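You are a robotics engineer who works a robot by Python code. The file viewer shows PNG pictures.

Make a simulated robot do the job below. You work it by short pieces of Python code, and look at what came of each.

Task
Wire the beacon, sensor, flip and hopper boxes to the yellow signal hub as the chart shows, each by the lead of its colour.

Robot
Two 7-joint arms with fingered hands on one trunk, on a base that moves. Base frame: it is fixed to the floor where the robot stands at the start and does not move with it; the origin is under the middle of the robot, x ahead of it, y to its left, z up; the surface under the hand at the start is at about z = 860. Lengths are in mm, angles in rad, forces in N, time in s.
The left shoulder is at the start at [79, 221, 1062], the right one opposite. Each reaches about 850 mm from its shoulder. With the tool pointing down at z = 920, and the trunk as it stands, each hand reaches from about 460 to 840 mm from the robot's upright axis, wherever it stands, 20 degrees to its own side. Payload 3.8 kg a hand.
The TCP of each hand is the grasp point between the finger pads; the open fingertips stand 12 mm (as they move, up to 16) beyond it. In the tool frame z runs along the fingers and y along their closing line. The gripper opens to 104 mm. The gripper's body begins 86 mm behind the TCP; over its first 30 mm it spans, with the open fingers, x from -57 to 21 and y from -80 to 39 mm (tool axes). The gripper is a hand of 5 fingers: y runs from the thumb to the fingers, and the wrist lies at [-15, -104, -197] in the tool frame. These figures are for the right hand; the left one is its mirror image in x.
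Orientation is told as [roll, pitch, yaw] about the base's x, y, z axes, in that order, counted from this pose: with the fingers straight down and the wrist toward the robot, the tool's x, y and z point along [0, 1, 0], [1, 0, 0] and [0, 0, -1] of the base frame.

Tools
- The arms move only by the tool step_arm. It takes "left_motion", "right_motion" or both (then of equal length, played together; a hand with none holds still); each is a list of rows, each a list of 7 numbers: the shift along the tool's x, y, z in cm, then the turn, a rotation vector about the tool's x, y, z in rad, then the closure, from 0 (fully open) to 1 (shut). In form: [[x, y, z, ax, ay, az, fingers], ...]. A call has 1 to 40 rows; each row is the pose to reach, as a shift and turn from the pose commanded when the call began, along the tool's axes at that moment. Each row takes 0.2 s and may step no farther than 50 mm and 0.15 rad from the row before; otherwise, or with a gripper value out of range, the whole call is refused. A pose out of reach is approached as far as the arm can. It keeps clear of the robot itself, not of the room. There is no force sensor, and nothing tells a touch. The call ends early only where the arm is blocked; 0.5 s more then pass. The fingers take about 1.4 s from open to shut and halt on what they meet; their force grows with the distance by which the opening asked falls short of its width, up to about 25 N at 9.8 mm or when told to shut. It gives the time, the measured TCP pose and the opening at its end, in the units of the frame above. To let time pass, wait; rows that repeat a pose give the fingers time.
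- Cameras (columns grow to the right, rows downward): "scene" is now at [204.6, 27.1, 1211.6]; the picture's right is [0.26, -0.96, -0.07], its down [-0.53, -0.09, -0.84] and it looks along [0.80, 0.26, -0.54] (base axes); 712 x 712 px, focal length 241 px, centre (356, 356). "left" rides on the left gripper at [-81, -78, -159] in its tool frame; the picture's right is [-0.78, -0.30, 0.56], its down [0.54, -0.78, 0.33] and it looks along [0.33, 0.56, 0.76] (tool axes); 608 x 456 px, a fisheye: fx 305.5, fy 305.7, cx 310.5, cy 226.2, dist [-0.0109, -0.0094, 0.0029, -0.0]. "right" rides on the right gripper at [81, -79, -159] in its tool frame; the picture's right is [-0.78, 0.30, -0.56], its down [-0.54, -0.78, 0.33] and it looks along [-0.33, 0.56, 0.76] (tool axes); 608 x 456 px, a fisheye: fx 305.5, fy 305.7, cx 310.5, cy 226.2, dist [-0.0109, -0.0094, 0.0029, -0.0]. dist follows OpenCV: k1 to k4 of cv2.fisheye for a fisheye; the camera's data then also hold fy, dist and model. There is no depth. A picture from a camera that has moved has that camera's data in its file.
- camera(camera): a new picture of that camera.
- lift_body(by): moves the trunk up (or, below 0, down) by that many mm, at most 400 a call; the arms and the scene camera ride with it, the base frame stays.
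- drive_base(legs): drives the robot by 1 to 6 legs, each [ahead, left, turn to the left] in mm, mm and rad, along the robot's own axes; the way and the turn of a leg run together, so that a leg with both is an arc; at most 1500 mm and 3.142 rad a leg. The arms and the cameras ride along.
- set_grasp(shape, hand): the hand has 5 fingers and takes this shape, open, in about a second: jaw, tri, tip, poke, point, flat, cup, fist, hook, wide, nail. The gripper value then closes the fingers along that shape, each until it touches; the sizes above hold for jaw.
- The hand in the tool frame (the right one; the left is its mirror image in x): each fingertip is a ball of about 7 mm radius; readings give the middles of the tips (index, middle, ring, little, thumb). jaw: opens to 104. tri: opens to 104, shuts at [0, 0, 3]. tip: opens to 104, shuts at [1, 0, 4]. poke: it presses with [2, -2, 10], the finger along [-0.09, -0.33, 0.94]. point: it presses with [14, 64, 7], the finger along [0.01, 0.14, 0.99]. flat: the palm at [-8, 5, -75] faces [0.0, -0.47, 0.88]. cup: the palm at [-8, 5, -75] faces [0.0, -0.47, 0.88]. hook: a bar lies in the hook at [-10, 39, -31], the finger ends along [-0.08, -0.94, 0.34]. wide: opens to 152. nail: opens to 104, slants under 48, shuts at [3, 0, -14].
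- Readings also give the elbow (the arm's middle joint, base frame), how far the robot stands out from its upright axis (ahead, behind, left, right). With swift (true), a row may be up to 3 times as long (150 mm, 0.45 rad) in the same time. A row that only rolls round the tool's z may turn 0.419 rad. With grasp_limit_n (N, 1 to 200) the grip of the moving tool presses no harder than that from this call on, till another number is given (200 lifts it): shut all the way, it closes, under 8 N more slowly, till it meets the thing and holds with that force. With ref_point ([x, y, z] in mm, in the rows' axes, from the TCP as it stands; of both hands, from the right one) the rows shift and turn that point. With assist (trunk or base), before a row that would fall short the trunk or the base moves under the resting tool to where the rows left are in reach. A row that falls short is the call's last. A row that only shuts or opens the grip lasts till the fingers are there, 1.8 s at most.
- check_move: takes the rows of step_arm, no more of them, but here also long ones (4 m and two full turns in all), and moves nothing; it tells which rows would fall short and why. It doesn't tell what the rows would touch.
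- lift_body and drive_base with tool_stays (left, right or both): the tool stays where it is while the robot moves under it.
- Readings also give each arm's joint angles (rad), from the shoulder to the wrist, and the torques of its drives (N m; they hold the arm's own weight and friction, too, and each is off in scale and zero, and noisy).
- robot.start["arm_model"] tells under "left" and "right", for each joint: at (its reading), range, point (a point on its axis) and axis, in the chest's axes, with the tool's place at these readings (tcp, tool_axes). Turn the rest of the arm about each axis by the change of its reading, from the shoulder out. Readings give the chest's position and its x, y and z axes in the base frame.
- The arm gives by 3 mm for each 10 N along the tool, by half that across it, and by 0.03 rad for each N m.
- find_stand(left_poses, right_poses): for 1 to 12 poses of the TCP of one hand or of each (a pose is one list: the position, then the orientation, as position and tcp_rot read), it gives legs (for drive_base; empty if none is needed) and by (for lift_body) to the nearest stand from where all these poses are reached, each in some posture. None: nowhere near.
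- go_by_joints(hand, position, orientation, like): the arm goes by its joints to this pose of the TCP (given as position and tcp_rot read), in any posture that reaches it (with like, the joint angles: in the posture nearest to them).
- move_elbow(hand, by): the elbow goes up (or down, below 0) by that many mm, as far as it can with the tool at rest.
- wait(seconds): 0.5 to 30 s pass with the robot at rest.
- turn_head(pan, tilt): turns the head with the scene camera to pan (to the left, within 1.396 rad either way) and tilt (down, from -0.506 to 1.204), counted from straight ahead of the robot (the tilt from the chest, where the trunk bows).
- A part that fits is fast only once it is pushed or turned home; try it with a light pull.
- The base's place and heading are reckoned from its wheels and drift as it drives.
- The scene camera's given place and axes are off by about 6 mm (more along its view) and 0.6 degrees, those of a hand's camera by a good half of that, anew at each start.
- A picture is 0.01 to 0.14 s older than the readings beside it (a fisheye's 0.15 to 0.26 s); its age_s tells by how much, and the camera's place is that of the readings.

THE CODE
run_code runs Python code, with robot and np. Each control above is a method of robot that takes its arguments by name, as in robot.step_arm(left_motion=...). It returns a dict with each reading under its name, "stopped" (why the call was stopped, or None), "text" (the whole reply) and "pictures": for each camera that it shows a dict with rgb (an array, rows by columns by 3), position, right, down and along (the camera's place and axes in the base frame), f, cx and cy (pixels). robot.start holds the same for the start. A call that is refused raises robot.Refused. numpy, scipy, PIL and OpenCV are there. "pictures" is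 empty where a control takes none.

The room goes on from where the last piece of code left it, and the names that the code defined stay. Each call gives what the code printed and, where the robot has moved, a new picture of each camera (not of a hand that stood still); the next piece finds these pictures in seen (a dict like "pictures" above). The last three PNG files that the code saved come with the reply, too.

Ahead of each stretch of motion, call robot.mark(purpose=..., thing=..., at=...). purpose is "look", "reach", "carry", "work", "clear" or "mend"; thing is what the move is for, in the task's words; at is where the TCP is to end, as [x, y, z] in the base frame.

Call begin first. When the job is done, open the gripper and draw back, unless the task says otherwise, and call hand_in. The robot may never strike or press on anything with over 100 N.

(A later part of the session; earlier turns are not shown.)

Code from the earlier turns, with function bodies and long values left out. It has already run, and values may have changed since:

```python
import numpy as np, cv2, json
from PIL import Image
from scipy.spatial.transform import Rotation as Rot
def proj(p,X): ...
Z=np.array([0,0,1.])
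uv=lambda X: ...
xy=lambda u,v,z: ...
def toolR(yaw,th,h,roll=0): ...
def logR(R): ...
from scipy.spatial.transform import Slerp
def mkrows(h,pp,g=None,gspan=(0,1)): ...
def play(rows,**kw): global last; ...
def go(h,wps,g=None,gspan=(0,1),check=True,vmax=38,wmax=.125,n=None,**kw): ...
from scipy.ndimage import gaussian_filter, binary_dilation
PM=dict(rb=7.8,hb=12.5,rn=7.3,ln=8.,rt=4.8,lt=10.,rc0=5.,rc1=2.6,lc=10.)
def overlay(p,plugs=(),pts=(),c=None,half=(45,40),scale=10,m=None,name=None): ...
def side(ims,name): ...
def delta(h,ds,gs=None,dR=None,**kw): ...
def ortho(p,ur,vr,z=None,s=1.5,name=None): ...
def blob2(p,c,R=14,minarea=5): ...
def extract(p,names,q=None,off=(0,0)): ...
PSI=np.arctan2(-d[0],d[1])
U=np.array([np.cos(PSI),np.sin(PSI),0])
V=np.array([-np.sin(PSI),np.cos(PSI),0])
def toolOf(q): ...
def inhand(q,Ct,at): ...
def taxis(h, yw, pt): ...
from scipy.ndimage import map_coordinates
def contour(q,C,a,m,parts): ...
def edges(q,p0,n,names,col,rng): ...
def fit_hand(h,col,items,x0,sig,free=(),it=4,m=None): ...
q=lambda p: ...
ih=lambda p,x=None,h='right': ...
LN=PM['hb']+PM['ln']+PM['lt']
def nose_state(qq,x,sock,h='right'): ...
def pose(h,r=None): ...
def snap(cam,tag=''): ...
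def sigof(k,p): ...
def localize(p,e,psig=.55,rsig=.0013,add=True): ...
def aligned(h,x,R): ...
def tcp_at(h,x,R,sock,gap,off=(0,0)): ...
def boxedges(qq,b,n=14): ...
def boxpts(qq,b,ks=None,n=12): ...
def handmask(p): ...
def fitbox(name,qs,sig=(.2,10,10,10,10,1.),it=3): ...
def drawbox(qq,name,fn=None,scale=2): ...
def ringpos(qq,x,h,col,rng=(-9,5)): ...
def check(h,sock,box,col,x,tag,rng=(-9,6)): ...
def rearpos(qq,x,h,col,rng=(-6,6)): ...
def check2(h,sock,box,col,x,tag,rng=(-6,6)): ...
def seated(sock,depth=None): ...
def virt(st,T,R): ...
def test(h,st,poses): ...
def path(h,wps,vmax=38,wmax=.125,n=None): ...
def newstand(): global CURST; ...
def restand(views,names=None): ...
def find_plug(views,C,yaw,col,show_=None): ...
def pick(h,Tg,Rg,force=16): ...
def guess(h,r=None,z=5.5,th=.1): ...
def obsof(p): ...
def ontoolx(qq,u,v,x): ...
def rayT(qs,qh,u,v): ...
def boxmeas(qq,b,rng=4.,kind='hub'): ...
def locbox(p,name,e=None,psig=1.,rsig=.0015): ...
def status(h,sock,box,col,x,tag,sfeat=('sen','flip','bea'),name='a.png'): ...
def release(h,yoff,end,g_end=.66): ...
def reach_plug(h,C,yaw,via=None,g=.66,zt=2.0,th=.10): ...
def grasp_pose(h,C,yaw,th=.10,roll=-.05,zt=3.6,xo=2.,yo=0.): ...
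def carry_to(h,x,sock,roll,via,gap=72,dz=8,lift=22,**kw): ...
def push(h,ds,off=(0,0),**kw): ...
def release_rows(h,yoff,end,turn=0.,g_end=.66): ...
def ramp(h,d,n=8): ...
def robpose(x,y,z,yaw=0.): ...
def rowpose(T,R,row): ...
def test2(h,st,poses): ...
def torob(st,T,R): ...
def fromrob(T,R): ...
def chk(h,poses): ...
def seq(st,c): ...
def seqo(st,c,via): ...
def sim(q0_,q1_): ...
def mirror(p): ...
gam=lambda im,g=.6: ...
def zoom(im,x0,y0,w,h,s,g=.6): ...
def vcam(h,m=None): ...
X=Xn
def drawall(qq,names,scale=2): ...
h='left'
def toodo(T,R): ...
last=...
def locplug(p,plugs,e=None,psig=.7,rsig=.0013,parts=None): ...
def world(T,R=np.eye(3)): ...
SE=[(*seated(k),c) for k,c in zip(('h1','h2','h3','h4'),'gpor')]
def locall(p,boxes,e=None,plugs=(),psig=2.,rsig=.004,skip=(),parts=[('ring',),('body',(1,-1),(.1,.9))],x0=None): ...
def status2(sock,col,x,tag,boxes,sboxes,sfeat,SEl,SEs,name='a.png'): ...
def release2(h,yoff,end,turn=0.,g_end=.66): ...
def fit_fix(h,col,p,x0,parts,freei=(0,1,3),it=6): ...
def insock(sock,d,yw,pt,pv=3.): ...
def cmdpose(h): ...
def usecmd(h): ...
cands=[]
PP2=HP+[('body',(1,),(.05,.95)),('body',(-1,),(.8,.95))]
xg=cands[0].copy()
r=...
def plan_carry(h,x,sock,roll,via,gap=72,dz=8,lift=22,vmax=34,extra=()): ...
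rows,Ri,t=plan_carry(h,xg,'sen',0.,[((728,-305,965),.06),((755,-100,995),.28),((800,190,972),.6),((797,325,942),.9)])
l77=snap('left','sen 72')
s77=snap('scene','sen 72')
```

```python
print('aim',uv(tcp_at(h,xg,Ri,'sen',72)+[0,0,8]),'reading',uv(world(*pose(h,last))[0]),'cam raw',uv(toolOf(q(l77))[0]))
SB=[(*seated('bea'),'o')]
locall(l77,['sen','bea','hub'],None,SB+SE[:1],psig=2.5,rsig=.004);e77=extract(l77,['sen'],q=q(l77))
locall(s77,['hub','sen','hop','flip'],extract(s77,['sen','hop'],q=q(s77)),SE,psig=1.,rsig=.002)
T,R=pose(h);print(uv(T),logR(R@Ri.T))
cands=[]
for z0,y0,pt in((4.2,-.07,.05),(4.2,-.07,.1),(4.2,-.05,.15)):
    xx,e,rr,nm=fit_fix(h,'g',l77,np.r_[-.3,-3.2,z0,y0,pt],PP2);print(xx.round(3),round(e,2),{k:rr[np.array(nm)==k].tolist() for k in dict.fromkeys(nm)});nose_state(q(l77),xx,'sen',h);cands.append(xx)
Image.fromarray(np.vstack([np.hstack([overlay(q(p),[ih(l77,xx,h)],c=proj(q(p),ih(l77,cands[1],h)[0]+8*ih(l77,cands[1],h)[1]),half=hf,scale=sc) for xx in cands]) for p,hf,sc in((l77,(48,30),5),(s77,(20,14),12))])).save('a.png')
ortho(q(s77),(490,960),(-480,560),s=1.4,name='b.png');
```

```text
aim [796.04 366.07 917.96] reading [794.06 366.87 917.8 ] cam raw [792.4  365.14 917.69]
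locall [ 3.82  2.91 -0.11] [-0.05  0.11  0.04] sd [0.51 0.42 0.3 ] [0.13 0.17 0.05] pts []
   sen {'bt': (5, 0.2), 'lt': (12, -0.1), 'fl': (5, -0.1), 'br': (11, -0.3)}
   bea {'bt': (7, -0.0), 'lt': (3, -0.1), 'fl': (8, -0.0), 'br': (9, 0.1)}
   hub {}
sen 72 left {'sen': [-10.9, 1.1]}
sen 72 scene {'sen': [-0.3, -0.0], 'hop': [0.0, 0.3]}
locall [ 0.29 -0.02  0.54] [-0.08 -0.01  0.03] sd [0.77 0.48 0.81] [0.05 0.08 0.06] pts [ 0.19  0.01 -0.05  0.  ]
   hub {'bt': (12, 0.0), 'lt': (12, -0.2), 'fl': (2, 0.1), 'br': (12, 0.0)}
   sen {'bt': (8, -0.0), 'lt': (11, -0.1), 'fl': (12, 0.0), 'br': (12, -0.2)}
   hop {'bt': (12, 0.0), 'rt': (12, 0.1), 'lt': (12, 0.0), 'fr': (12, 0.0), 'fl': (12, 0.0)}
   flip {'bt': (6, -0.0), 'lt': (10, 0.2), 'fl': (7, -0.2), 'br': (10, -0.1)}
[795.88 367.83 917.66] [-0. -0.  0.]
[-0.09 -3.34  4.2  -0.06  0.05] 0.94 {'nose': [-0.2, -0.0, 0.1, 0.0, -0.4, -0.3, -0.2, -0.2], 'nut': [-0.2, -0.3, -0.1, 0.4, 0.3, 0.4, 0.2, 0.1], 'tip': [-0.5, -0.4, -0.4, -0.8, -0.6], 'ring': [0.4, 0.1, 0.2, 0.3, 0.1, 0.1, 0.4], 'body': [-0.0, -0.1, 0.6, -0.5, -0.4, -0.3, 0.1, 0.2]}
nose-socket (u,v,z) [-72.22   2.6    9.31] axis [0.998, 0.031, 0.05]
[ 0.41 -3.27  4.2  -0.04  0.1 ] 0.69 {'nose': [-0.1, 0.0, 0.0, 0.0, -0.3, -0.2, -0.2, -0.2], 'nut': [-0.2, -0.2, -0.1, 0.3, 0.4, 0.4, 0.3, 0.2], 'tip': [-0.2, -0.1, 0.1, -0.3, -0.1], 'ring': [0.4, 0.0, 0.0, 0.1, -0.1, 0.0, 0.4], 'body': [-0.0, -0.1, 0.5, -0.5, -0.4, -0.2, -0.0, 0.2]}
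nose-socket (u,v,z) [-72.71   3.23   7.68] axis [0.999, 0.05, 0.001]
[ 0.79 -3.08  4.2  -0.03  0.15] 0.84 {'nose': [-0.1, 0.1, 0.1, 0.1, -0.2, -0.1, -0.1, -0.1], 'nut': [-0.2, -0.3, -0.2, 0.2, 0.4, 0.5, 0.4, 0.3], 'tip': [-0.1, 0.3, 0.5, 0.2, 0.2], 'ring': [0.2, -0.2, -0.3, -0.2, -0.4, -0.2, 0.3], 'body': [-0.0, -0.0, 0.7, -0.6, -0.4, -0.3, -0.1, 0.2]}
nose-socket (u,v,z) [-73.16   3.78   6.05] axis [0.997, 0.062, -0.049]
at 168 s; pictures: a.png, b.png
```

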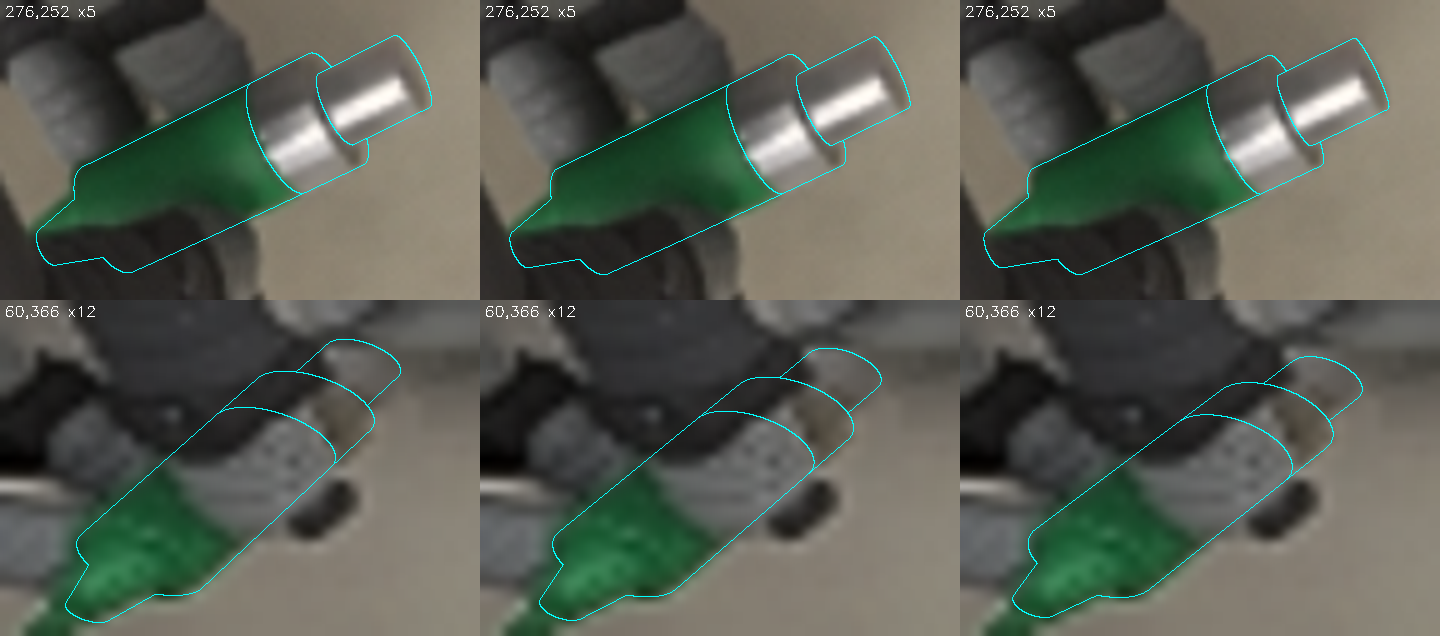

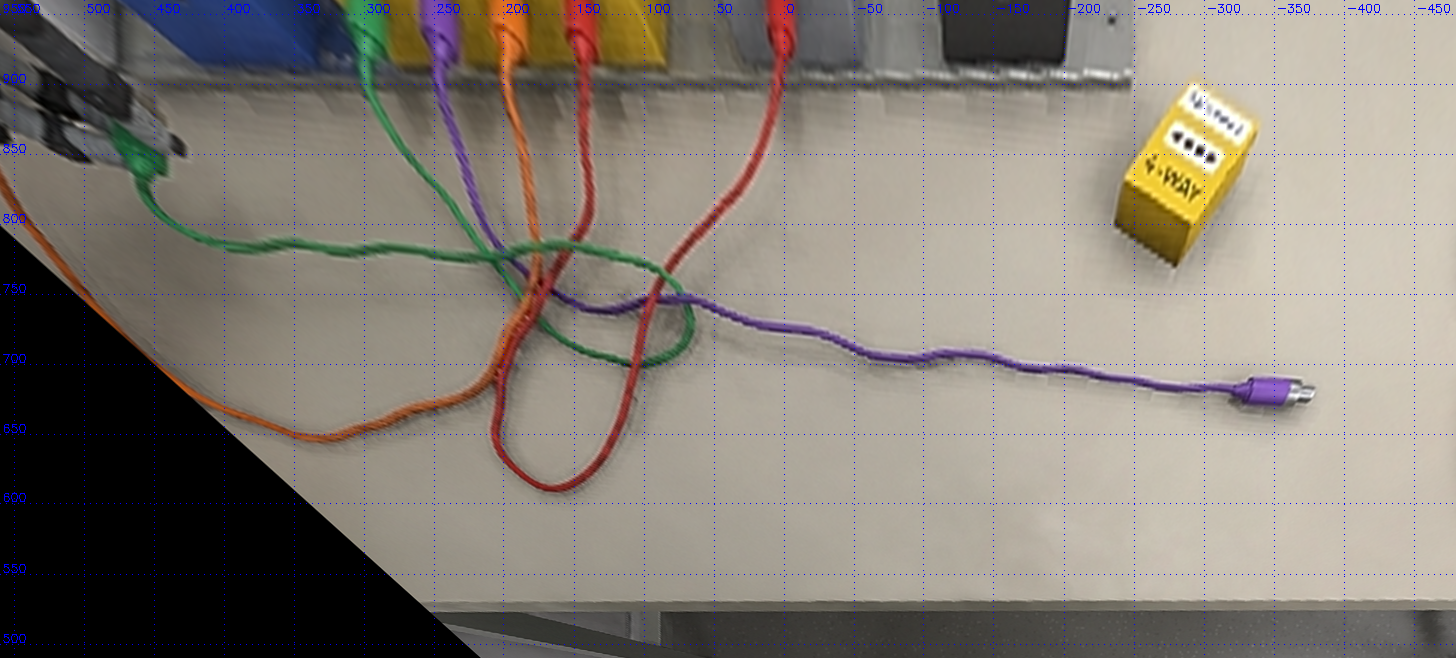

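```python
xg2=cands[1].copy();print(xg2)
a=gam(overlay(q(l77),pts=[X['sen']+5.85*(np.cos(t)*V+np.sin(t)*Z) for t in np.linspace(0,6.28,9)],c=proj(q(l77),X['sen']),half=(22,22),scale=12),.6)
Ri=aligned(h,xg2,toolR(PSI+np.pi/2,.10,'left',0.));print(logR(Ri@pose(h)[1].T))
go(h,[(tcp_at(h,xg2,Ri,'sen',38,(0,.4)),Ri),(tcp_at(h,xg2,Ri,'sen',6,(0,.4)),Ri)],vmax=22)
l78=snap('left','sen 5');s78=snap('scene','sen 5')
locall(l78,['sen','bea','hub'],None,SB,psig=2.5,rsig=.003)
xx,e,rr,nm=fit_fix(h,'g',l78,xg2,[('nut',(1,-1)),('ring',),('body',(1,),(.05,.95)),('body',(-1,),(.8,.95))]);print(xx,e)
nose_state(q(l78),xg2,'sen',h);nose_state(q(l78),xx,'sen',h)
locall(s78,['hub','hop','flip'],extract(s78,['hop'],q=q(s78)),SE,psig=1.,rsig=.002)
side([overlay(q(l78),[ih(l78,xg2,h)],half=(50,40),scale=6),overlay(q(s78),[ih(l78,xg2,h)],pts=[X['sen']],half=(22,18),scale=14)],'a.png')
Image.fromarray(a).save('b.png');print(last['left_joint torques'])
```

```text
[ 0.41 -3.27  4.2  -0.04  0.1 ]
[ 0.    0.   -0.05]
t 169.2 stopped None left [661.2, 662.3, 912.1] [-0.097, -0.005, 2.004] w 6.2 tips [[-9.0, 8.6, 5.4], [9.3, 9.7, 3.5], [1.2, -14.3, 2.8]] q [2.149, 1.431, -1.81, 1.447, 0.949, -1.77, 1.84] elbow [353.9, 492.7, 1075.3]
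locall [2.16 1.6  0.39] [ 0.05 -0.   -0.06] sd [0.28 0.27 0.3 ] [0.1  0.11 0.04] pts []
   sen {'ft': (4, 0.4), 'bt': (12, 0.1), 'lt': (4, -0.4), 'fr': (12, -0.1), 'br': (12, -0.5)}
   bea {'ft': (12, 0.0), 'bt': (6, -0.0), 'lt': (3, -0.4), 'fr': (8, 0.0), 'br': (7, 0.9)}
   hub {'ft': (1, 0.3), 'bt': (1, 0.4), 'fl': (8, -0.6), 'bl': (3, -0.2)}
[ 0.35 -3.44  4.2  -0.05  0.1 ] 0.8871525929856408
nose-socket (u,v,z) [-5.74 -0.87  2.71] axis [1.0, -0.0, -0.004]
nose-socket (u,v,z) [-5.67 -1.15  2.71] axis [1.0, -0.004, -0.004]
sen 5 scene {'hop': [0.1, 0.3]}
locall [0.49 0.26 0.38] [-0.05 -0.02 -0.01] sd [0.77 0.64 0.77] [0.06 0.08 0.07] pts [-0.04 -0.  ]
   hub {'bt': (12, -0.2), 'lt': (12, -0.2), 'fl': (2, 0.5), 'br': (12, -0.1)}
   hop {'bt': (12, 0.0), 'rt': (12, 0.1), 'lt': (12, 0.0), 'fr': (12, -0.0), 'fl': (12, 0.0)}
   flip {'bt': (6, -0.2), 'lt': (10, 0.2), 'fl': (7, -0.2), 'br': (10, -0.1)}
[10.43, -5.36, 7.49, 0.26, -0.79, -0.06, 0.13]
at 169 s; pictures: scene, left, a.png, b.png
```

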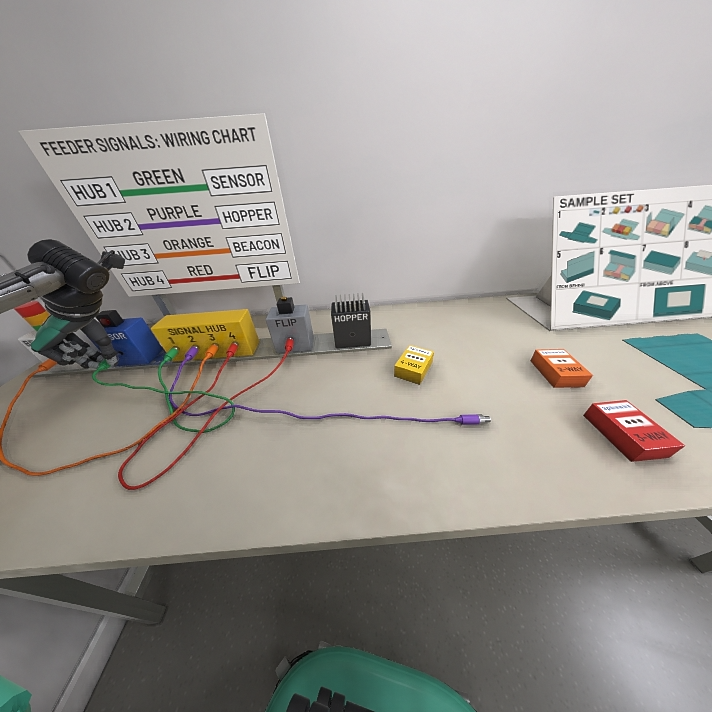

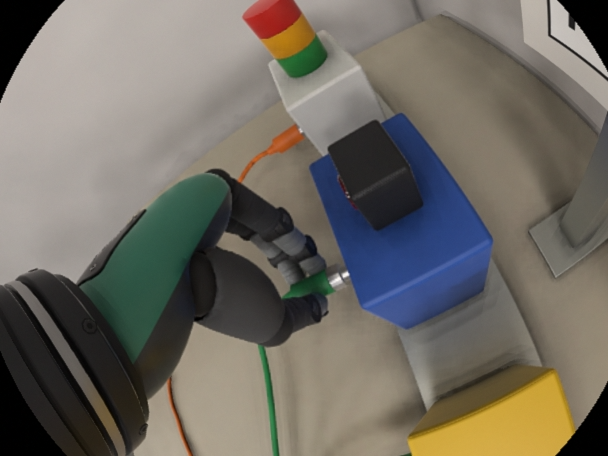

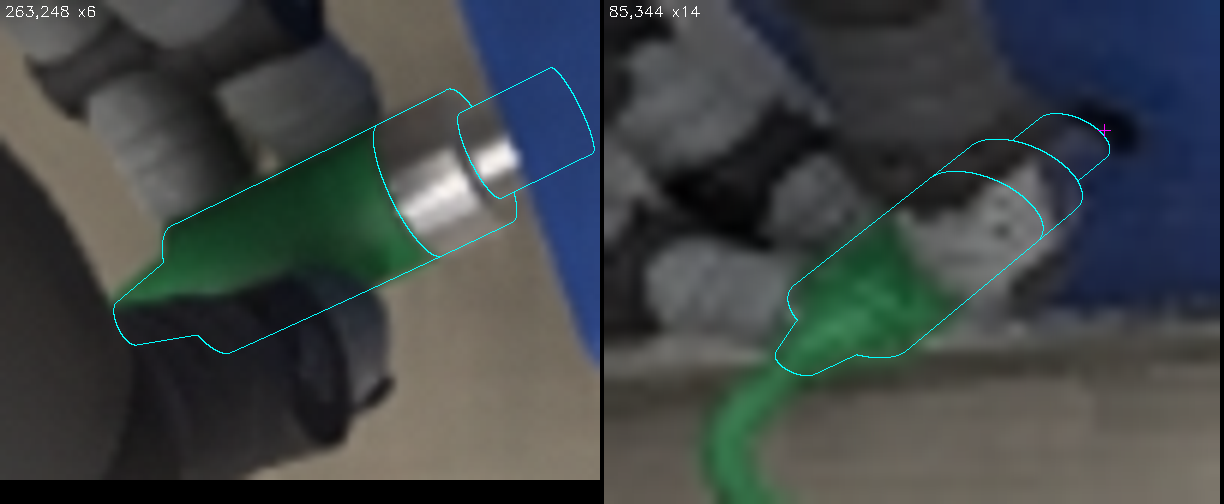

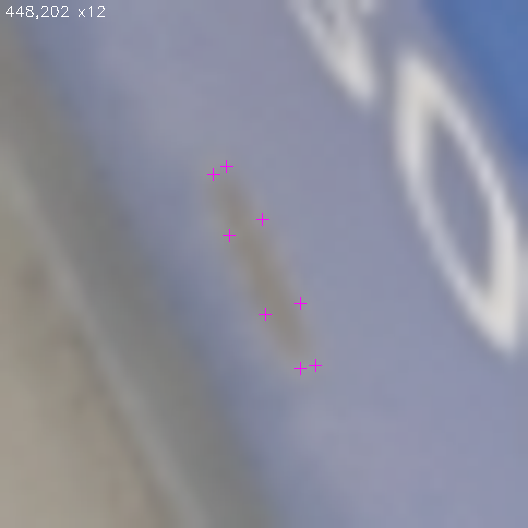

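```python
robot.mark(purpose='work',thing='green lead plug into the sensor box socket',at=[float(a) for a in toodo(X['sen']-21*U,np.eye(3))[0]])
print('rear0',rearpos(q(l78),xg2,h,'g'),'ring0',ringpos(q(l78),xg2,h,'g',(-3,3)))
delta(h,[xy(*d) for d in((1.3,.9,-2.4),(2.8,.9,-2.5),(5.5,.9,-2.4),(8.5,.6,-2.4),(10.8,.2,-2.4),(11.5,.1,-2.4))])
SN=(['sen','bea','hub'],['hub','hop','flip'],['hop'],SB,SE)
l79,s79,xn=status2('sen','g',xg2,'sen in',*SN)
```

```text
rear0 0.05000000000012861 ring0 -0.10000000000002096
t 171.1 stopped None left [669.1, 667.2, 908.9] [-0.094, -0.005, 2.007] w 5.2 tips [[-10.5, 7.5, 4.1], [9.3, 10.4, 3.7], [2.8, -13.9, 2.6]] q [2.129, 1.396, -1.81, 1.395, 0.956, -1.751, 1.834] elbow [360.6, 491.5, 1075.0]
locall [ 2.58  1.34 -0.16] [ 0.05  0.06 -0.11] sd [0.33 0.3  0.33] [0.11 0.13 0.04] pts []
   sen {'ft': (1, 0.5), 'bt': (12, 0.1), 'lt': (5, -0.2), 'fr': (11, -0.2), 'br': (12, -0.6)}
   bea {'ft': (12, -0.0), 'bt': (6, -0.0), 'lt': (3, -0.2), 'fr': (7, 0.1), 'br': (6, 1.5)}
   hub {'bt': (1, 0.6), 'fl': (9, -0.8), 'bl': (4, -0.4)}
sen in scene {'hop': [0.0, 0.2]}
locall [0.44 0.37 0.37] [-0.04 -0.01 -0.02] sd [0.76 0.65 0.76] [0.06 0.08 0.07] pts [-0.03  0.07]
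   hub {'bt': (12, -0.1), 'lt': (12, -0.2), 'fl': (3, -0.2), 'br': (12, 0.0)}
   hop {'bt': (12, 0.0), 'rt': (12, 0.1), 'lt': (12, 0.1), 'fr': (12, 0.0), 'fl': (12, -0.0)}
   flip {'bt': (7, -0.1), 'lt': (9, 0.1), 'fl': (6, -0.1), 'br': (9, -0.1)}
slide in hand: rear -1.05 ring -2.25
nose-socket (u,v,z) [ 0.77  0.5  -0.62] axis [1.0, 0.002, -0.007]
tool-socket [-30.1    3.69   3.84] torques [11.5, -7.21, 7.95, 1.15, -0.8, 1.63, 0.25]
at 171 s; pictures: scene, left, a.png
```

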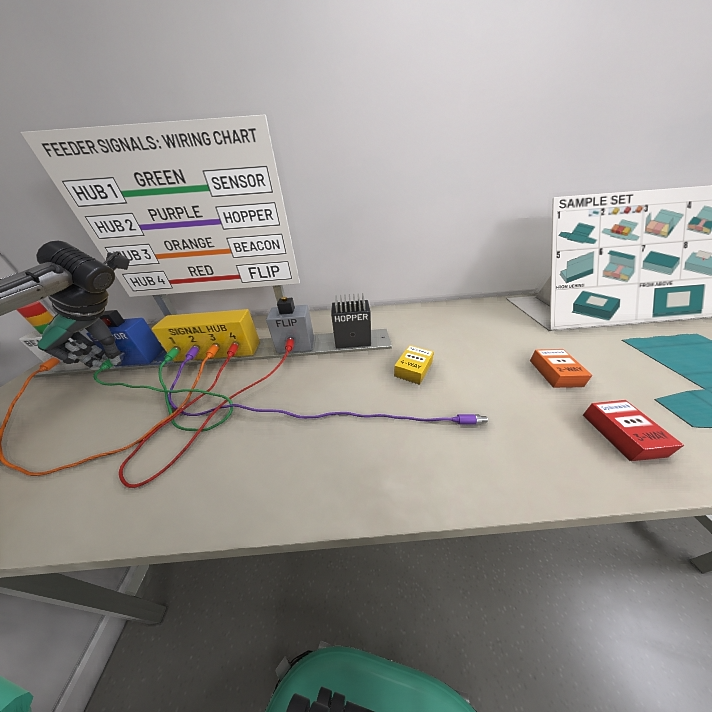

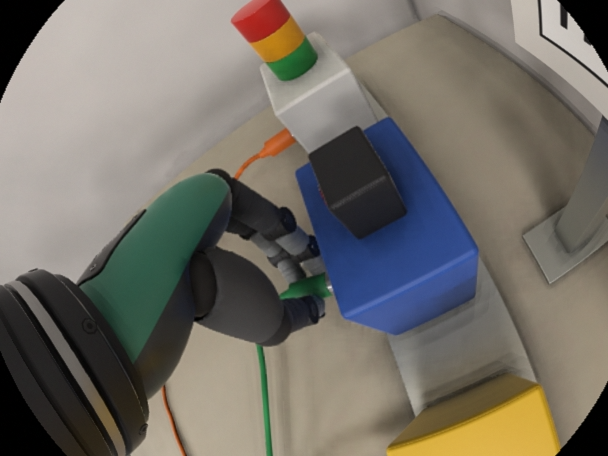

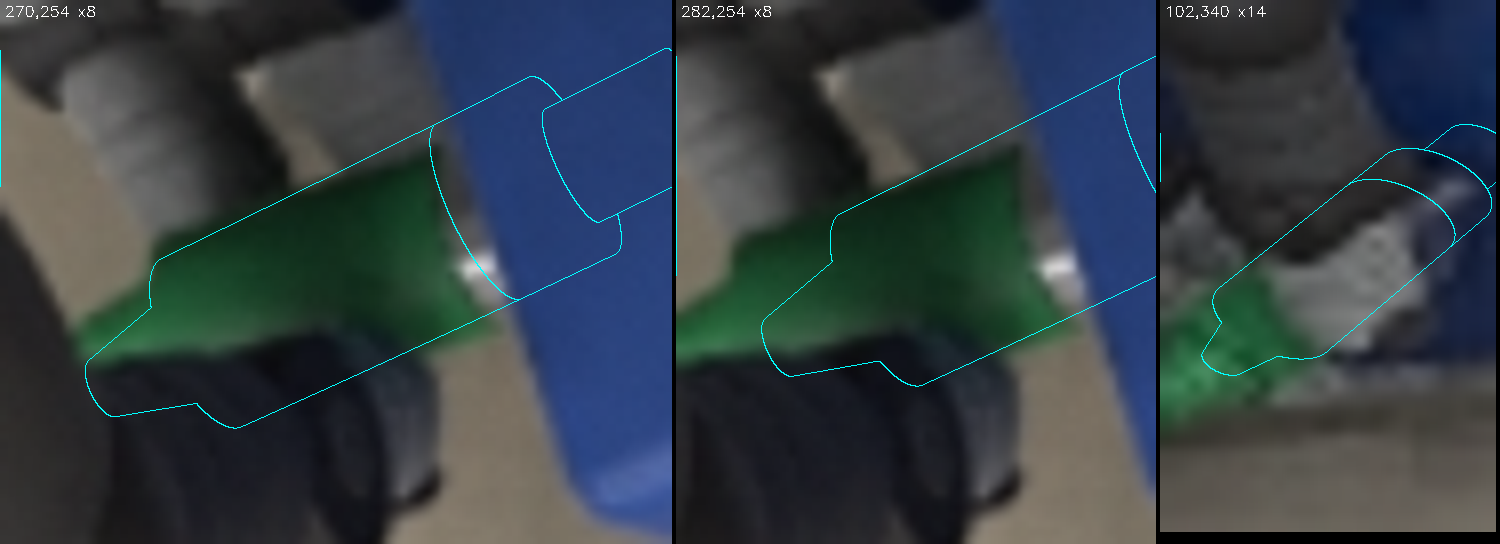

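```python
PB=[('ring',),('body',(1,),(.05,.95)),('body',(-1,),(.8,.95))]
cands=[]
for z0,y0,pt in((4.2,-.18,.02),(4.2,-.16,.1),(3.2,-.12,.2),(2.5,-.08,.3)):
    xx,e,rr,nm=fit_fix(h,'g',l79,np.r_[1.5,-3.6,z0,y0,pt],PB);print(xx.round(3),round(e,2),{k:rr[np.array(nm)==k].tolist() for k in dict.fromkeys(nm)});nose_state(q(l79),xx,'sen',h);cands.append(xx)
Image.fromarray(np.vstack([np.hstack([overlay(q(p),[ih(l79,xx,h)],c=proj(q(p),ih(l79,cands[1],h)[0]+4*ih(l79,cands[1],h)[1]),half=hf,scale=sc) for xx in cands]) for p,hf,sc in((l79,(36,26),5),(s79,(18,15),10))])).save('a.png')
side([gam(overlay(q(s_),pts=[X['sen']],c=proj(q(s_),X['sen'])+[-9,7],half=(17,15),scale=14),.55) for s_ in(s77,s78,s79)],'b.png')
```

```text
[ 0.97 -4.09  4.2  -0.19  0.02] 0.65 {'ring': [-0.1, -0.3, 0.1, 0.2, 0.1, -0.2, 0.1], 'body': [0.1, 0.0, 0.6, -0.1, -0.3, -0.2, 0.1, 0.2]}
nose-socket (u,v,z) [ 0.88 -5.03  1.78] axis [0.987, -0.146, 0.07]
[ 2.1  -4.18  4.2  -0.14  0.1 ] 0.39 {'ring': [-0.0, -0.2, 0.2, 0.2, 0.0, -0.3, 0.1], 'body': [-0.1, -0.0, 0.0, 0.0, -0.0, -0.1, 0.1, 0.3]}
nose-socket (u,v,z) [ 0.02 -3.65 -0.84] axis [0.995, -0.098, -0.009]
[ 2.87 -4.33  3.2  -0.1   0.2 ] 0.34 {'ring': [0.1, -0.0, 0.0, 0.0, -0.1, -0.1, 0.3], 'body': [-0.0, 0.0, 0.0, 0.2, -0.0, -0.2, -0.1, 0.1]}
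nose-socket (u,v,z) [-0.9  -2.52 -3.06] axis [0.993, -0.056, -0.108]
[ 3.6  -4.38  2.5  -0.07  0.3 ] 0.51 {'ring': [0.3, 0.0, 0.0, -0.1, -0.2, -0.1, 0.4], 'body': [0.0, 0.1, -0.1, 0.3, -0.2, -0.1, -0.2, -0.0]}
nose-socket (u,v,z) [-2.14 -1.41 -5.56] axis [0.978, -0.019, -0.206]
at 171 s; pictures: a.png, b.png
```

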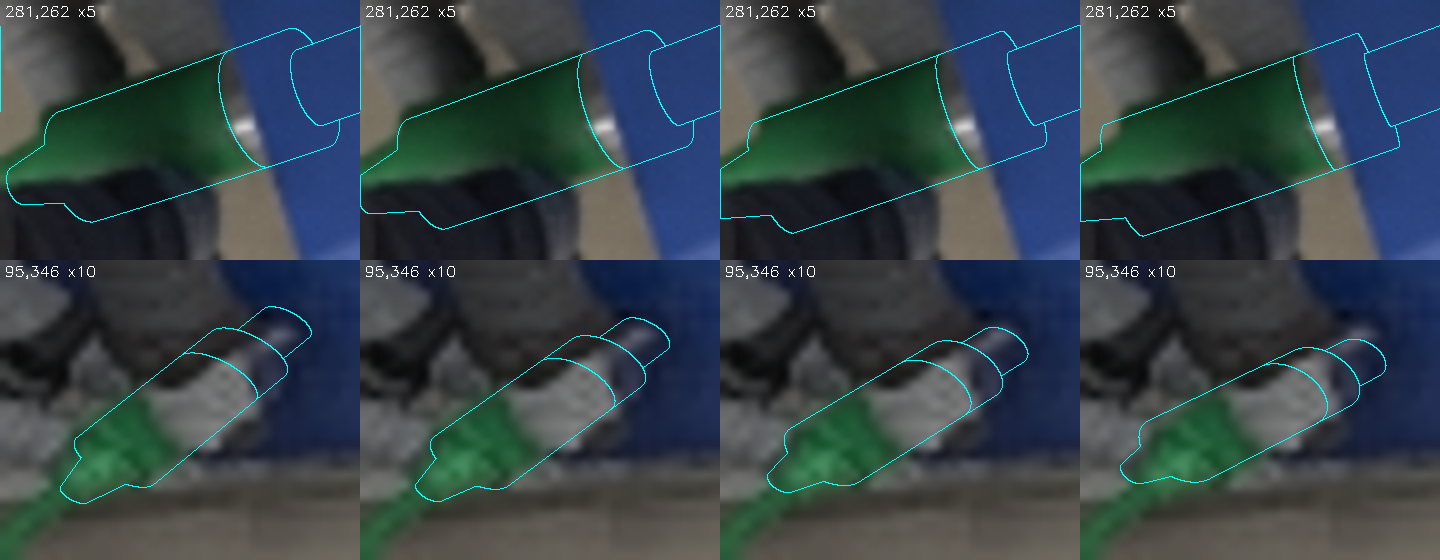

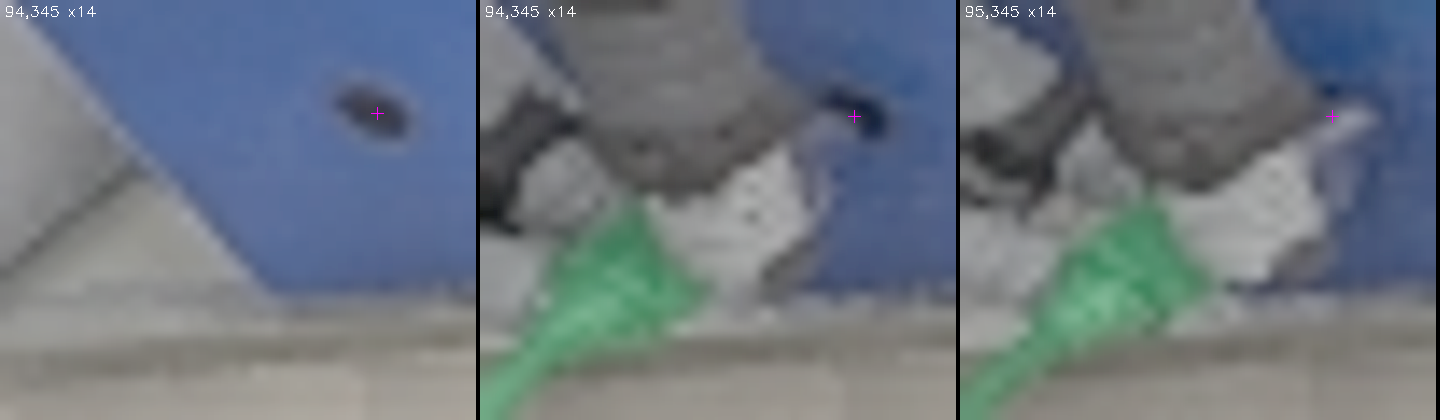

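```python
robot.mark(purpose='mend',thing='green lead plug: back off from the sensor socket rim and aim anew',at=[float(a) for a in toodo(X['sen']-46*U,np.eye(3))[0]])
delta(h,[xy(*d) for d in((-5,0,0),(-12,.6,.6),(-18,1,1),(-19.8,1,1),(-20,1,1))])
l80=snap('left','sen back');s80=snap('scene','sen back')
locall(l80,['sen','bea','hub'],None,SB,psig=2.5,rsig=.003)
locall(s80,['hub','hop','flip'],extract(s80,['hop','sen'],q=q(s80)),SE,psig=1.,rsig=.002)
cands=[]
for z0,y0,pt in((4.2,-.1,.05),(4.2,-.08,.1),(4.2,-.06,.15),(3.2,-.04,.2)):
    xx,e,rr,nm=fit_fix(h,'g',l80,np.r_[.8,-3.4,z0,y0,pt],PP2);print(xx.round(3),round(e,2),{k:rr[np.array(nm)==k].tolist() for k in dict.fromkeys(nm)});nose_state(q(l80),xx,'sen',h);cands.append(xx)
Image.fromarray(np.vstack([np.hstack([gam(overlay(q(p),[ih(l80,xx,h)],c=proj(q(p),ih(l80,cands[1],h)[0]+10*ih(l80,cands[1],h)[1]),half=hf,scale=sc),.7) for xx in cands]) for p,hf,sc in((l80,(45,30),4),(s80,(18,16),10))])).save('a.png')
side([gam(overlay(q(s80),pts=[X['sen']],c=proj(q(s80),X['sen'])+[-14,9],half=(22,18),scale=14),.55),gam(overlay(q(l80),c=(325,280),half=(45,36),scale=7),.7)],'b.png')
```

```text
t 172.3 stopped None left [652.8, 662.0, 909.8] [-0.101, -0.004, 1.997] w 5.2 tips [[-10.1, 9.0, 4.7], [8.8, 10.6, 3.0], [-0.4, -15.5, 3.0]] q [2.136, 1.471, -1.792, 1.497, 0.937, -1.772, 1.845] elbow [341.0, 492.5, 1072.4]
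locall [ 2.94  1.16 -0.04] [-0.03 -0.17 -0.1 ] sd [0.32 0.28 0.28] [0.1  0.13 0.04] pts []
   sen {'ft': (9, 0.6), 'bt': (12, 0.1), 'lt': (5, -0.5), 'fr': (12, -0.1), 'br': (12, -0.4)}
   bea {'ft': (12, -0.1), 'bt': (6, 0.3), 'lt': (1, -0.4), 'fr': (8, 0.1), 'br': (6, 1.0)}
   hub {'ft': (1, 0.4), 'bt': (1, 0.5), 'fl': (10, -0.5), 'bl': (1, -0.2)}
sen back scene {'hop': [-0.0, 0.3], 'sen': [-0.1, -0.0]}
locall [0.34 0.22 0.43] [-0.06 -0.02 -0.  ] sd [0.75 0.56 0.78] [0.06 0.08 0.07] pts [-0.01  0.01 -0.02  0.15]
   hub {'bt': (12, -0.1), 'lt': (12, -0.2), 'fl': (2, 0.3), 'br': (12, 0.0)}
   hop {'bt': (12, -0.0), 'rt': (12, 0.1), 'lt': (12, -0.0), 'fr': (12, 0.1), 'fl': (12, -0.0)}
   flip {'bt': (6, -0.1), 'lt': (10, 0.2), 'fl': (8, -0.2), 'br': (10, 0.0)}
[ 1.55 -3.46  4.2  -0.04  0.05] 1.0 {'nose': [0.0, 0.6, -0.1, -0.1, -0.3, -0.0, -0.1, -0.0], 'nut': [-0.1, -0.1, -0.2, -0.2, -0.6, 0.1, 0.5, 0.7], 'tip': [0.5, 0.1, -0.1, 0.1, 0.5], 'ring': [-0.6, -0.2, 0.0, -0.1, -0.4, -0.5, -1.0], 'body': [0.0, -0.0, 0.2, 0.5, -0.1, -0.1, -0.3, -0.1]}
nose-socket (u,v,z) [-14.72   0.89   1.67] axis [0.998, -0.001, 0.055]
[ 1.67 -3.52  4.2  -0.01  0.1 ] 0.9 {'nose': [-0.1, 0.5, -0.1, -0.2, -0.2, -0.1, -0.1, -0.1], 'nut': [-0.1, -0.2, -0.2, -0.3, -0.5, 0.0, 0.6, 0.7], 'tip': [0.4, 0.0, -0.2, 0.0, 0.3], 'ring': [-0.5, 0.0, 0.0, 0.0, 0.0, 0.0, -1.0], 'body': [0.0, 0.0, 0.2, 0.4, -0.1, -0.0, -0.3, -0.1]}
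nose-socket (u,v,z) [-14.8    1.7    0.08] axis [1.0, 0.026, 0.005]
[-0.09 -3.76  4.2   0.03  0.15] 0.73 {'nose': [0.4, -0.2, -0.2, -0.1, -0.1, -0.1, -0.1, -0.2], 'nut': [-0.2, -0.4, -0.4, -0.5, -0.1, 0.6, 0.6, 0.4], 'tip': [-0.2, -0.2, -0.0, -0.0, 0.2], 'ring': [0.3, 0.2, -0.1, -0.1, 0.0, -0.1, 0.3], 'body': [0.1, -0.1, 0.1, -0.1, 0.0, -0.2, 0.1, 0.1]}
nose-socket (u,v,z) [-13.13   2.7   -1.33] axis [0.997, 0.063, -0.044]
[-0.06 -4.06  3.2   0.04  0.2 ] 0.72 {'nose': [0.5, -0.2, -0.2, -0.1, -0.1, -0.1, -0.1, -0.2], 'nut': [-0.3, -0.4, -0.4, -0.5, 0.0, 0.5, 0.6, 0.5], 'tip': [0.3, -0.0, -0.0, -0.0, -0.0], 'ring': [0.2, 0.0, -0.3, -0.3, -0.2, -0.1, 0.3], 'body': [0.0, -0.1, 0.0, 0.0, -0.1, -0.3, -0.1, 0.0]}
nose-socket (u,v,z) [-13.4    2.84  -1.92] axis [0.993, 0.077, -0.094]
at 172 s; pictures: scene, left, a.png, b.png
```

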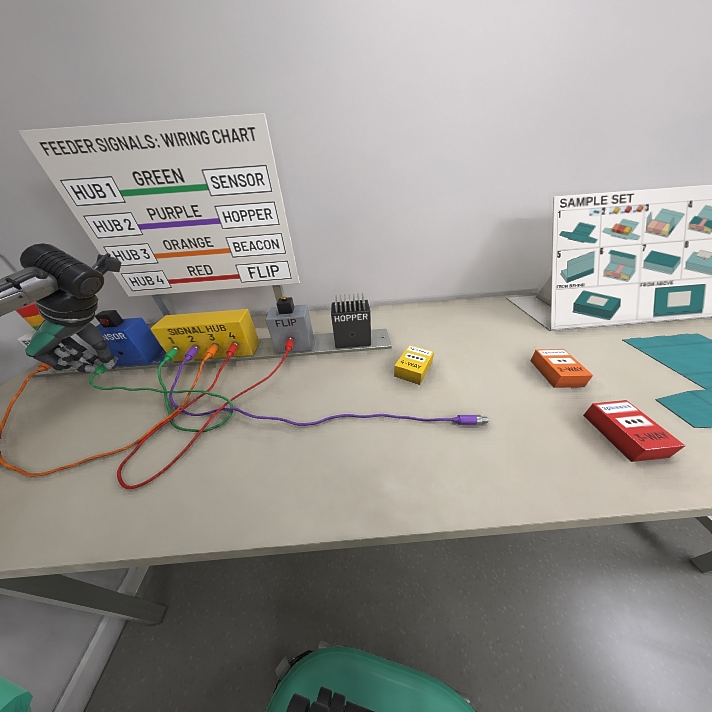

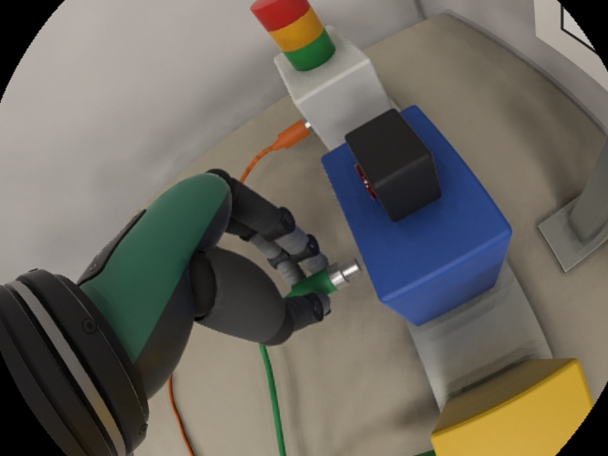

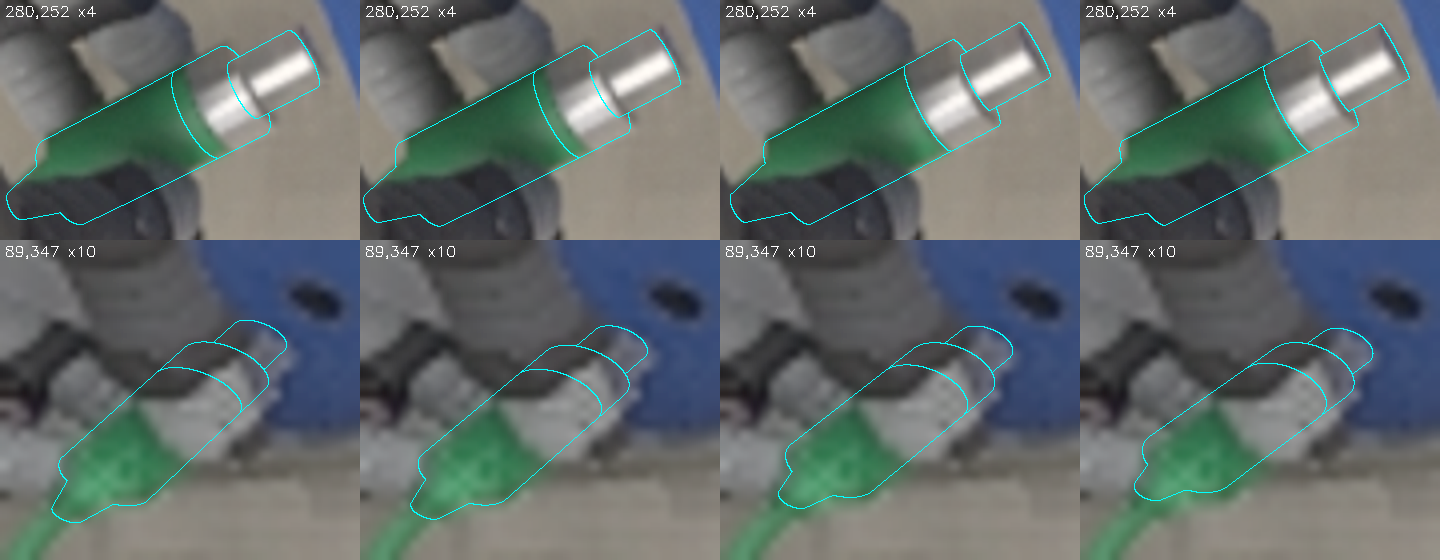

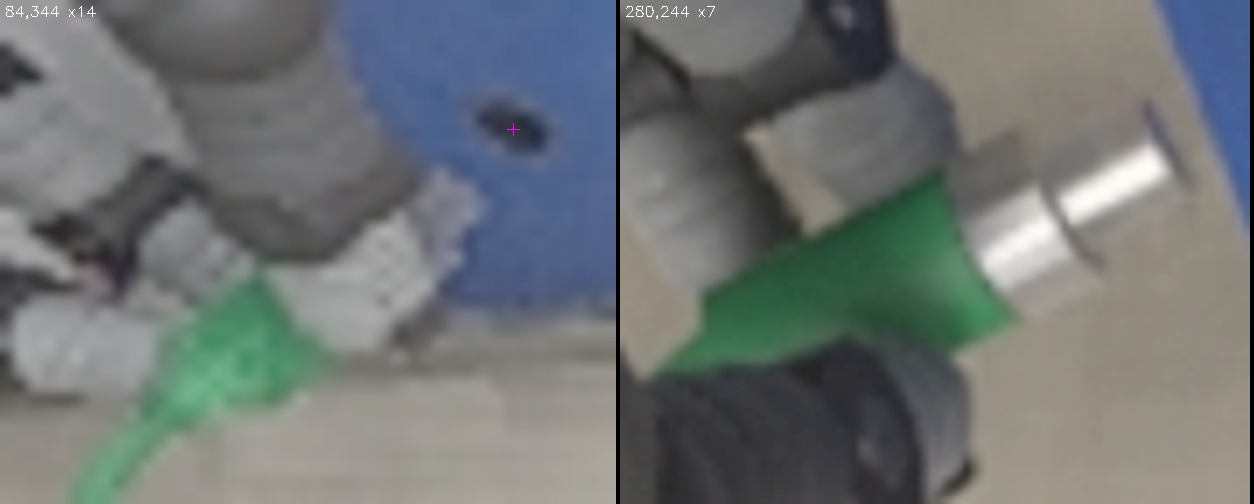

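```python
ss=[snap('scene','sen back') for i in range(4)];sa=dict(q(s80));sa['rgb']=np.mean([p['rgb'] for p in ss+[s80]],0).round().astype(np.uint8)
ls=[snap('left','sen back') for i in range(3)];la=dict(q(l80));la['rgb']=np.mean([p['rgb'] for p in ls+[l80]],0).round().astype(np.uint8)
n0=ih(l80,cands[2],h)[0]+LN*ih(l80,cands[2],h)[1]
print('scene px per mm u,v,z',[(proj(sa,n0+d)-proj(sa,n0)).round(2) for d in(U,V,Z)],'socket res',proj(sa,X['sen'])-blob2(sa,proj(sa,X['sen']),7))
cands=[]
for z0,y0,pt in((4.2,0.01,.1),(5.7,0.01,.1),(4.2,.03,.15),(5.7,.03,.15)):
    best=None
    for dx in(-.8,0,.8):
        o=fit_fix(h,'g',l80,np.r_[dx+.4*(z0-4.2),-3.7+.5*(z0-4.2),z0,y0,pt],PP2)
        if best is None or o[1]<best[1]: best=o
    xx,e,rr,nm=best;print(xx.round(3),round(e,2));nose_state(q(l80),xx,'sen',h);cands.append(xx)
ims=[gam(overlay(sa,[ih(l80,xx,h)],c=(108,365),half=(17,15),scale=20),.6) for xx in cands]
Image.fromarray(np.vstack([np.hstack(ims[:2]),np.hstack(ims[2:])])).save('a.png')
```

```text
scene px per mm u,v,z [array([ 0.34, -0.28]), array([-0.46,  0.04]), array([-0.3 , -0.36])] socket res [-0.03  0.13]
[-0.34 -4.25  4.2   0.05  0.1 ] 0.94
nose-socket (u,v,z) [-12.87   2.81   0.29] axis [0.997, 0.082, 0.006]
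[ 0.16 -3.29  5.7   0.03  0.1 ] 0.84
nose-socket (u,v,z) [-13.21   3.23  -1.25] axis [0.998, 0.065, 0.006]
[-0.08 -3.74  4.2   0.03  0.15] 0.72
nose-socket (u,v,z) [-13.13   2.71  -1.33] axis [0.997, 0.063, -0.044]
[ 0.53 -2.93  5.7   0.02  0.15] 0.78
nose-socket (u,v,z) [-13.6    3.32  -2.88] axis [0.997, 0.057, -0.044]
at 172 s; pictures: a.png
```

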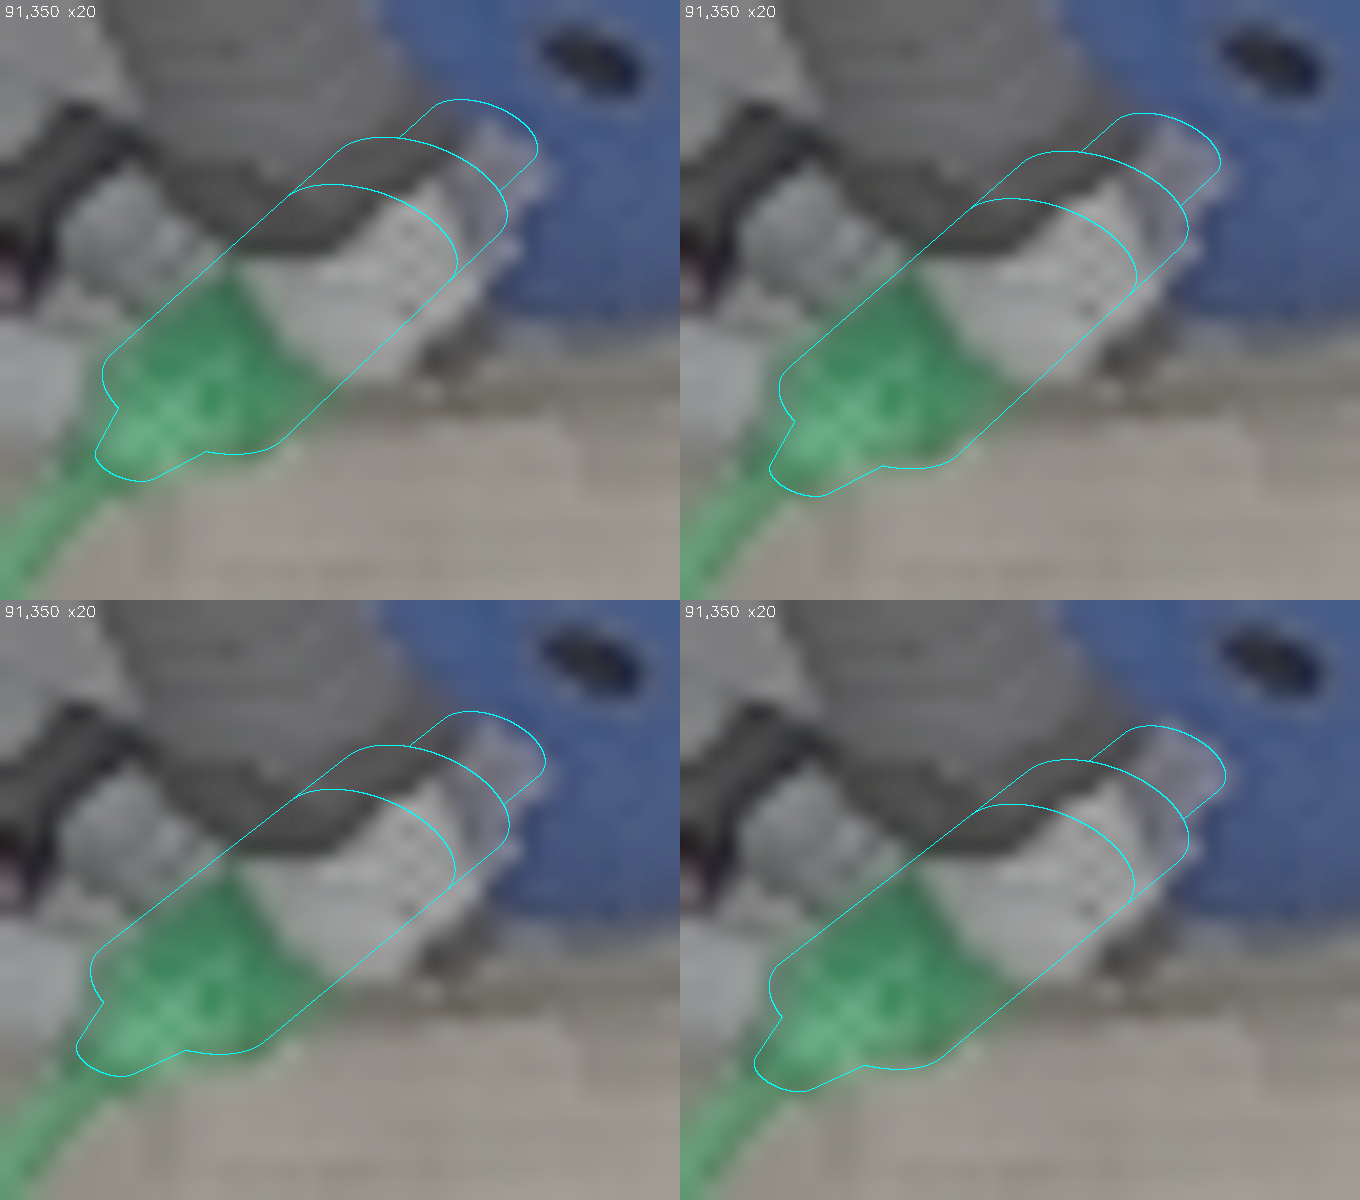

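```python
def nose_edges(qq,C_,a_,chan):
    parts=[('nose',(1,-1),(.35,.85)),('nut',(1,-1),(.5,.95)),('tip',)];p0,n,nm=contour(qq,C_,a_,PM,parts)
    cen=proj(qq,C_+25*a_);n=n*np.sign(((p0-cen)*n).sum(1))[:,None];ts=np.arange(-2.5,2.51,.1);out=[]
    for c,nn,k in zip(p0,n,nm):
        pts=c+ts[:,None]*nn-.5;pr=map_coordinates(chan,[pts[:,1],pts[:,0]],order=3);g=gaussian_filter(pr,3,order=1);i=g.argmax();half=(pr[:8].mean()+pr[-8:].mean())/2
        out.append((k,nn.round(2).tolist(),round(ts[i],1),round(ts[np.abs(pr-half).argmin()],1),int(pr[:8].mean()),int(pr[-8:].mean())))
    return out
f=sa['rgb'].astype(float)
for nm_,ch in(('B-R',f[...,2]-f[...,0]),('-R',-f[...,0])):
    print(nm_)
    for o in nose_edges(sa,*ih(l80,cands[3],h),ch): print('  ',o)
side([gam(cv2.resize(sa['rgb'][350:380,91:125],None,fx=20,fy=20,interpolation=cv2.INTER_NEAREST),.6),cv2.cvtColor(np.clip(cv2.resize(f[350:380,91:125,0],None,fx=20,fy=20,interpolation=cv2.INTER_CUBIC)*2.5,0,255).astype(np.uint8),cv2.COLOR_GRAY2RGB)],'a.png')
```

```text
B-R
   ('nose', [0.63, 0.77], np.float64(1.4), np.float64(0.7), 9, 35)
   ('nose', [0.63, 0.77], np.float64(0.5), np.float64(0.4), 10, 40)
   ('nose', [0.63, 0.77], np.float64(0.2), np.float64(0.2), 11, 44)
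   ('nose', [0.63, 0.77], np.float64(0.1), np.float64(0.1), 13, 47)
   ('nose', [-0.62, -0.79], np.float64(0.6), np.float64(1.4), 0, 0)
   ('nose', [-0.62, -0.79], np.float64(0.9), np.float64(-1.6), 2, 0)
   ('nose', [-0.62, -0.79], np.float64(2.1), np.float64(-1.4), 4, 0)
   ('nose', [-0.62, -0.79], np.float64(2.2), np.float64(-1.6), 6, 2)
   ('nut', [0.64, 0.77], np.float64(0.3), np.float64(0.1), 1, 13)
   ('nut', [0.64, 0.77], np.float64(0.4), np.float64(0.1), 3, 20)
   ('nut', [0.64, 0.77], np.float64(0.5), np.float64(0.1), 5, 28)
   ('nut', [0.64, 0.77], np.float64(0.4), np.float64(0.0), 7, 34)
   ('nut', [-0.61, -0.79], np.float64(-1.0), np.float64(0.7), 0, 1)
   ('nut', [-0.61, -0.79], np.float64(-0.9), np.float64(-0.7), 0, 0)
   ('nut', [-0.61, -0.79], np.float64(-0.7), np.float64(0.9), 0, 0)
   ('nut', [-0.61, -0.79], np.float64(-0.5), np.float64(0.9), 0, 0)
   ('tip', [0.09, -1.0], np.float64(0.5), np.float64(0.5), 8, 55)
   ('tip', [0.33, -0.95], np.float64(0.1), np.float64(0.2), 10, 55)
   ('tip', [0.53, -0.85], np.float64(0.2), np.float64(0.2), 11, 54)
   ('tip', [0.74, -0.67], np.float64(0.2), np.float64(0.1), 12, 54)
   ('tip', [0.94, -0.34], np.float64(0.2), np.float64(0.1), 12, 53)
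-R
   ('nose', [0.63, 0.77], np.float64(1.9), np.float64(1.9), -55, -39)
   ('nose', [0.63, 0.77], np.float64(0.3), np.float64(0.6), -65, -24)
   ('nose', [0.63, 0.77], np.float64(0.3), np.float64(0.3), -63, -26)
   ('nose', [0.63, 0.77], np.float64(0.2), np.float64(0.2), -64, -31)
   ('nose', [-0.62, -0.79], np.float64(-1.5), np.float64(-1.6), -106, -48)
   ('nose', [-0.62, -0.79], np.float64(-1.4), np.float64(-1.4), -84, -45)
   ('nose', [-0.62, -0.79], np.float64(-1.4), np.float64(2.5), -55, -46)
   ('nose', [-0.62, -0.79], np.float64(-1.4), np.float64(-1.6), -64, -44)
   ('nut', [0.64, 0.77], np.float64(0.6), np.float64(0.6), -103, -41)
   ('nut', [0.64, 0.77], np.float64(0.5), np.float64(0.4), -102, -34)
   ('nut', [0.64, 0.77], np.float64(0.4), np.float64(0.3), -81, -27)
   ('nut', [0.64, 0.77], np.float64(0.4), np.float64(0.5), -56, -26)
   ('nut', [-0.61, -0.79], np.float64(0.8), np.float64(-1.2), -31, -53)
   ('nut', [-0.61, -0.79], np.float64(-2.3), np.float64(-1.0), -34, -54)
   ('nut', [-0.61, -0.79], np.float64(-2.2), np.float64(1.1), -34, -57)
   ('nut', [-0.61, -0.79], np.float64(-2.2), np.float64(1.2), -35, -59)
   ('tip', [0.09, -1.0], np.float64(0.4), np.float64(0.1), -71, -29)
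   ('tip', [0.33, -0.95], np.float64(0.4), np.float64(0.5), -66, -29)
   ('tip', [0.53, -0.85], np.float64(0.3), np.float64(0.3), -61, -29)
   ('tip', [0.74, -0.67], np.float64(0.5), np.float64(0.5), -63, -30)
   ('tip', [0.94, -0.34], np.float64(0.5), np.float64(0.5), -62, -30)
at 172 s; pictures: a.png
```

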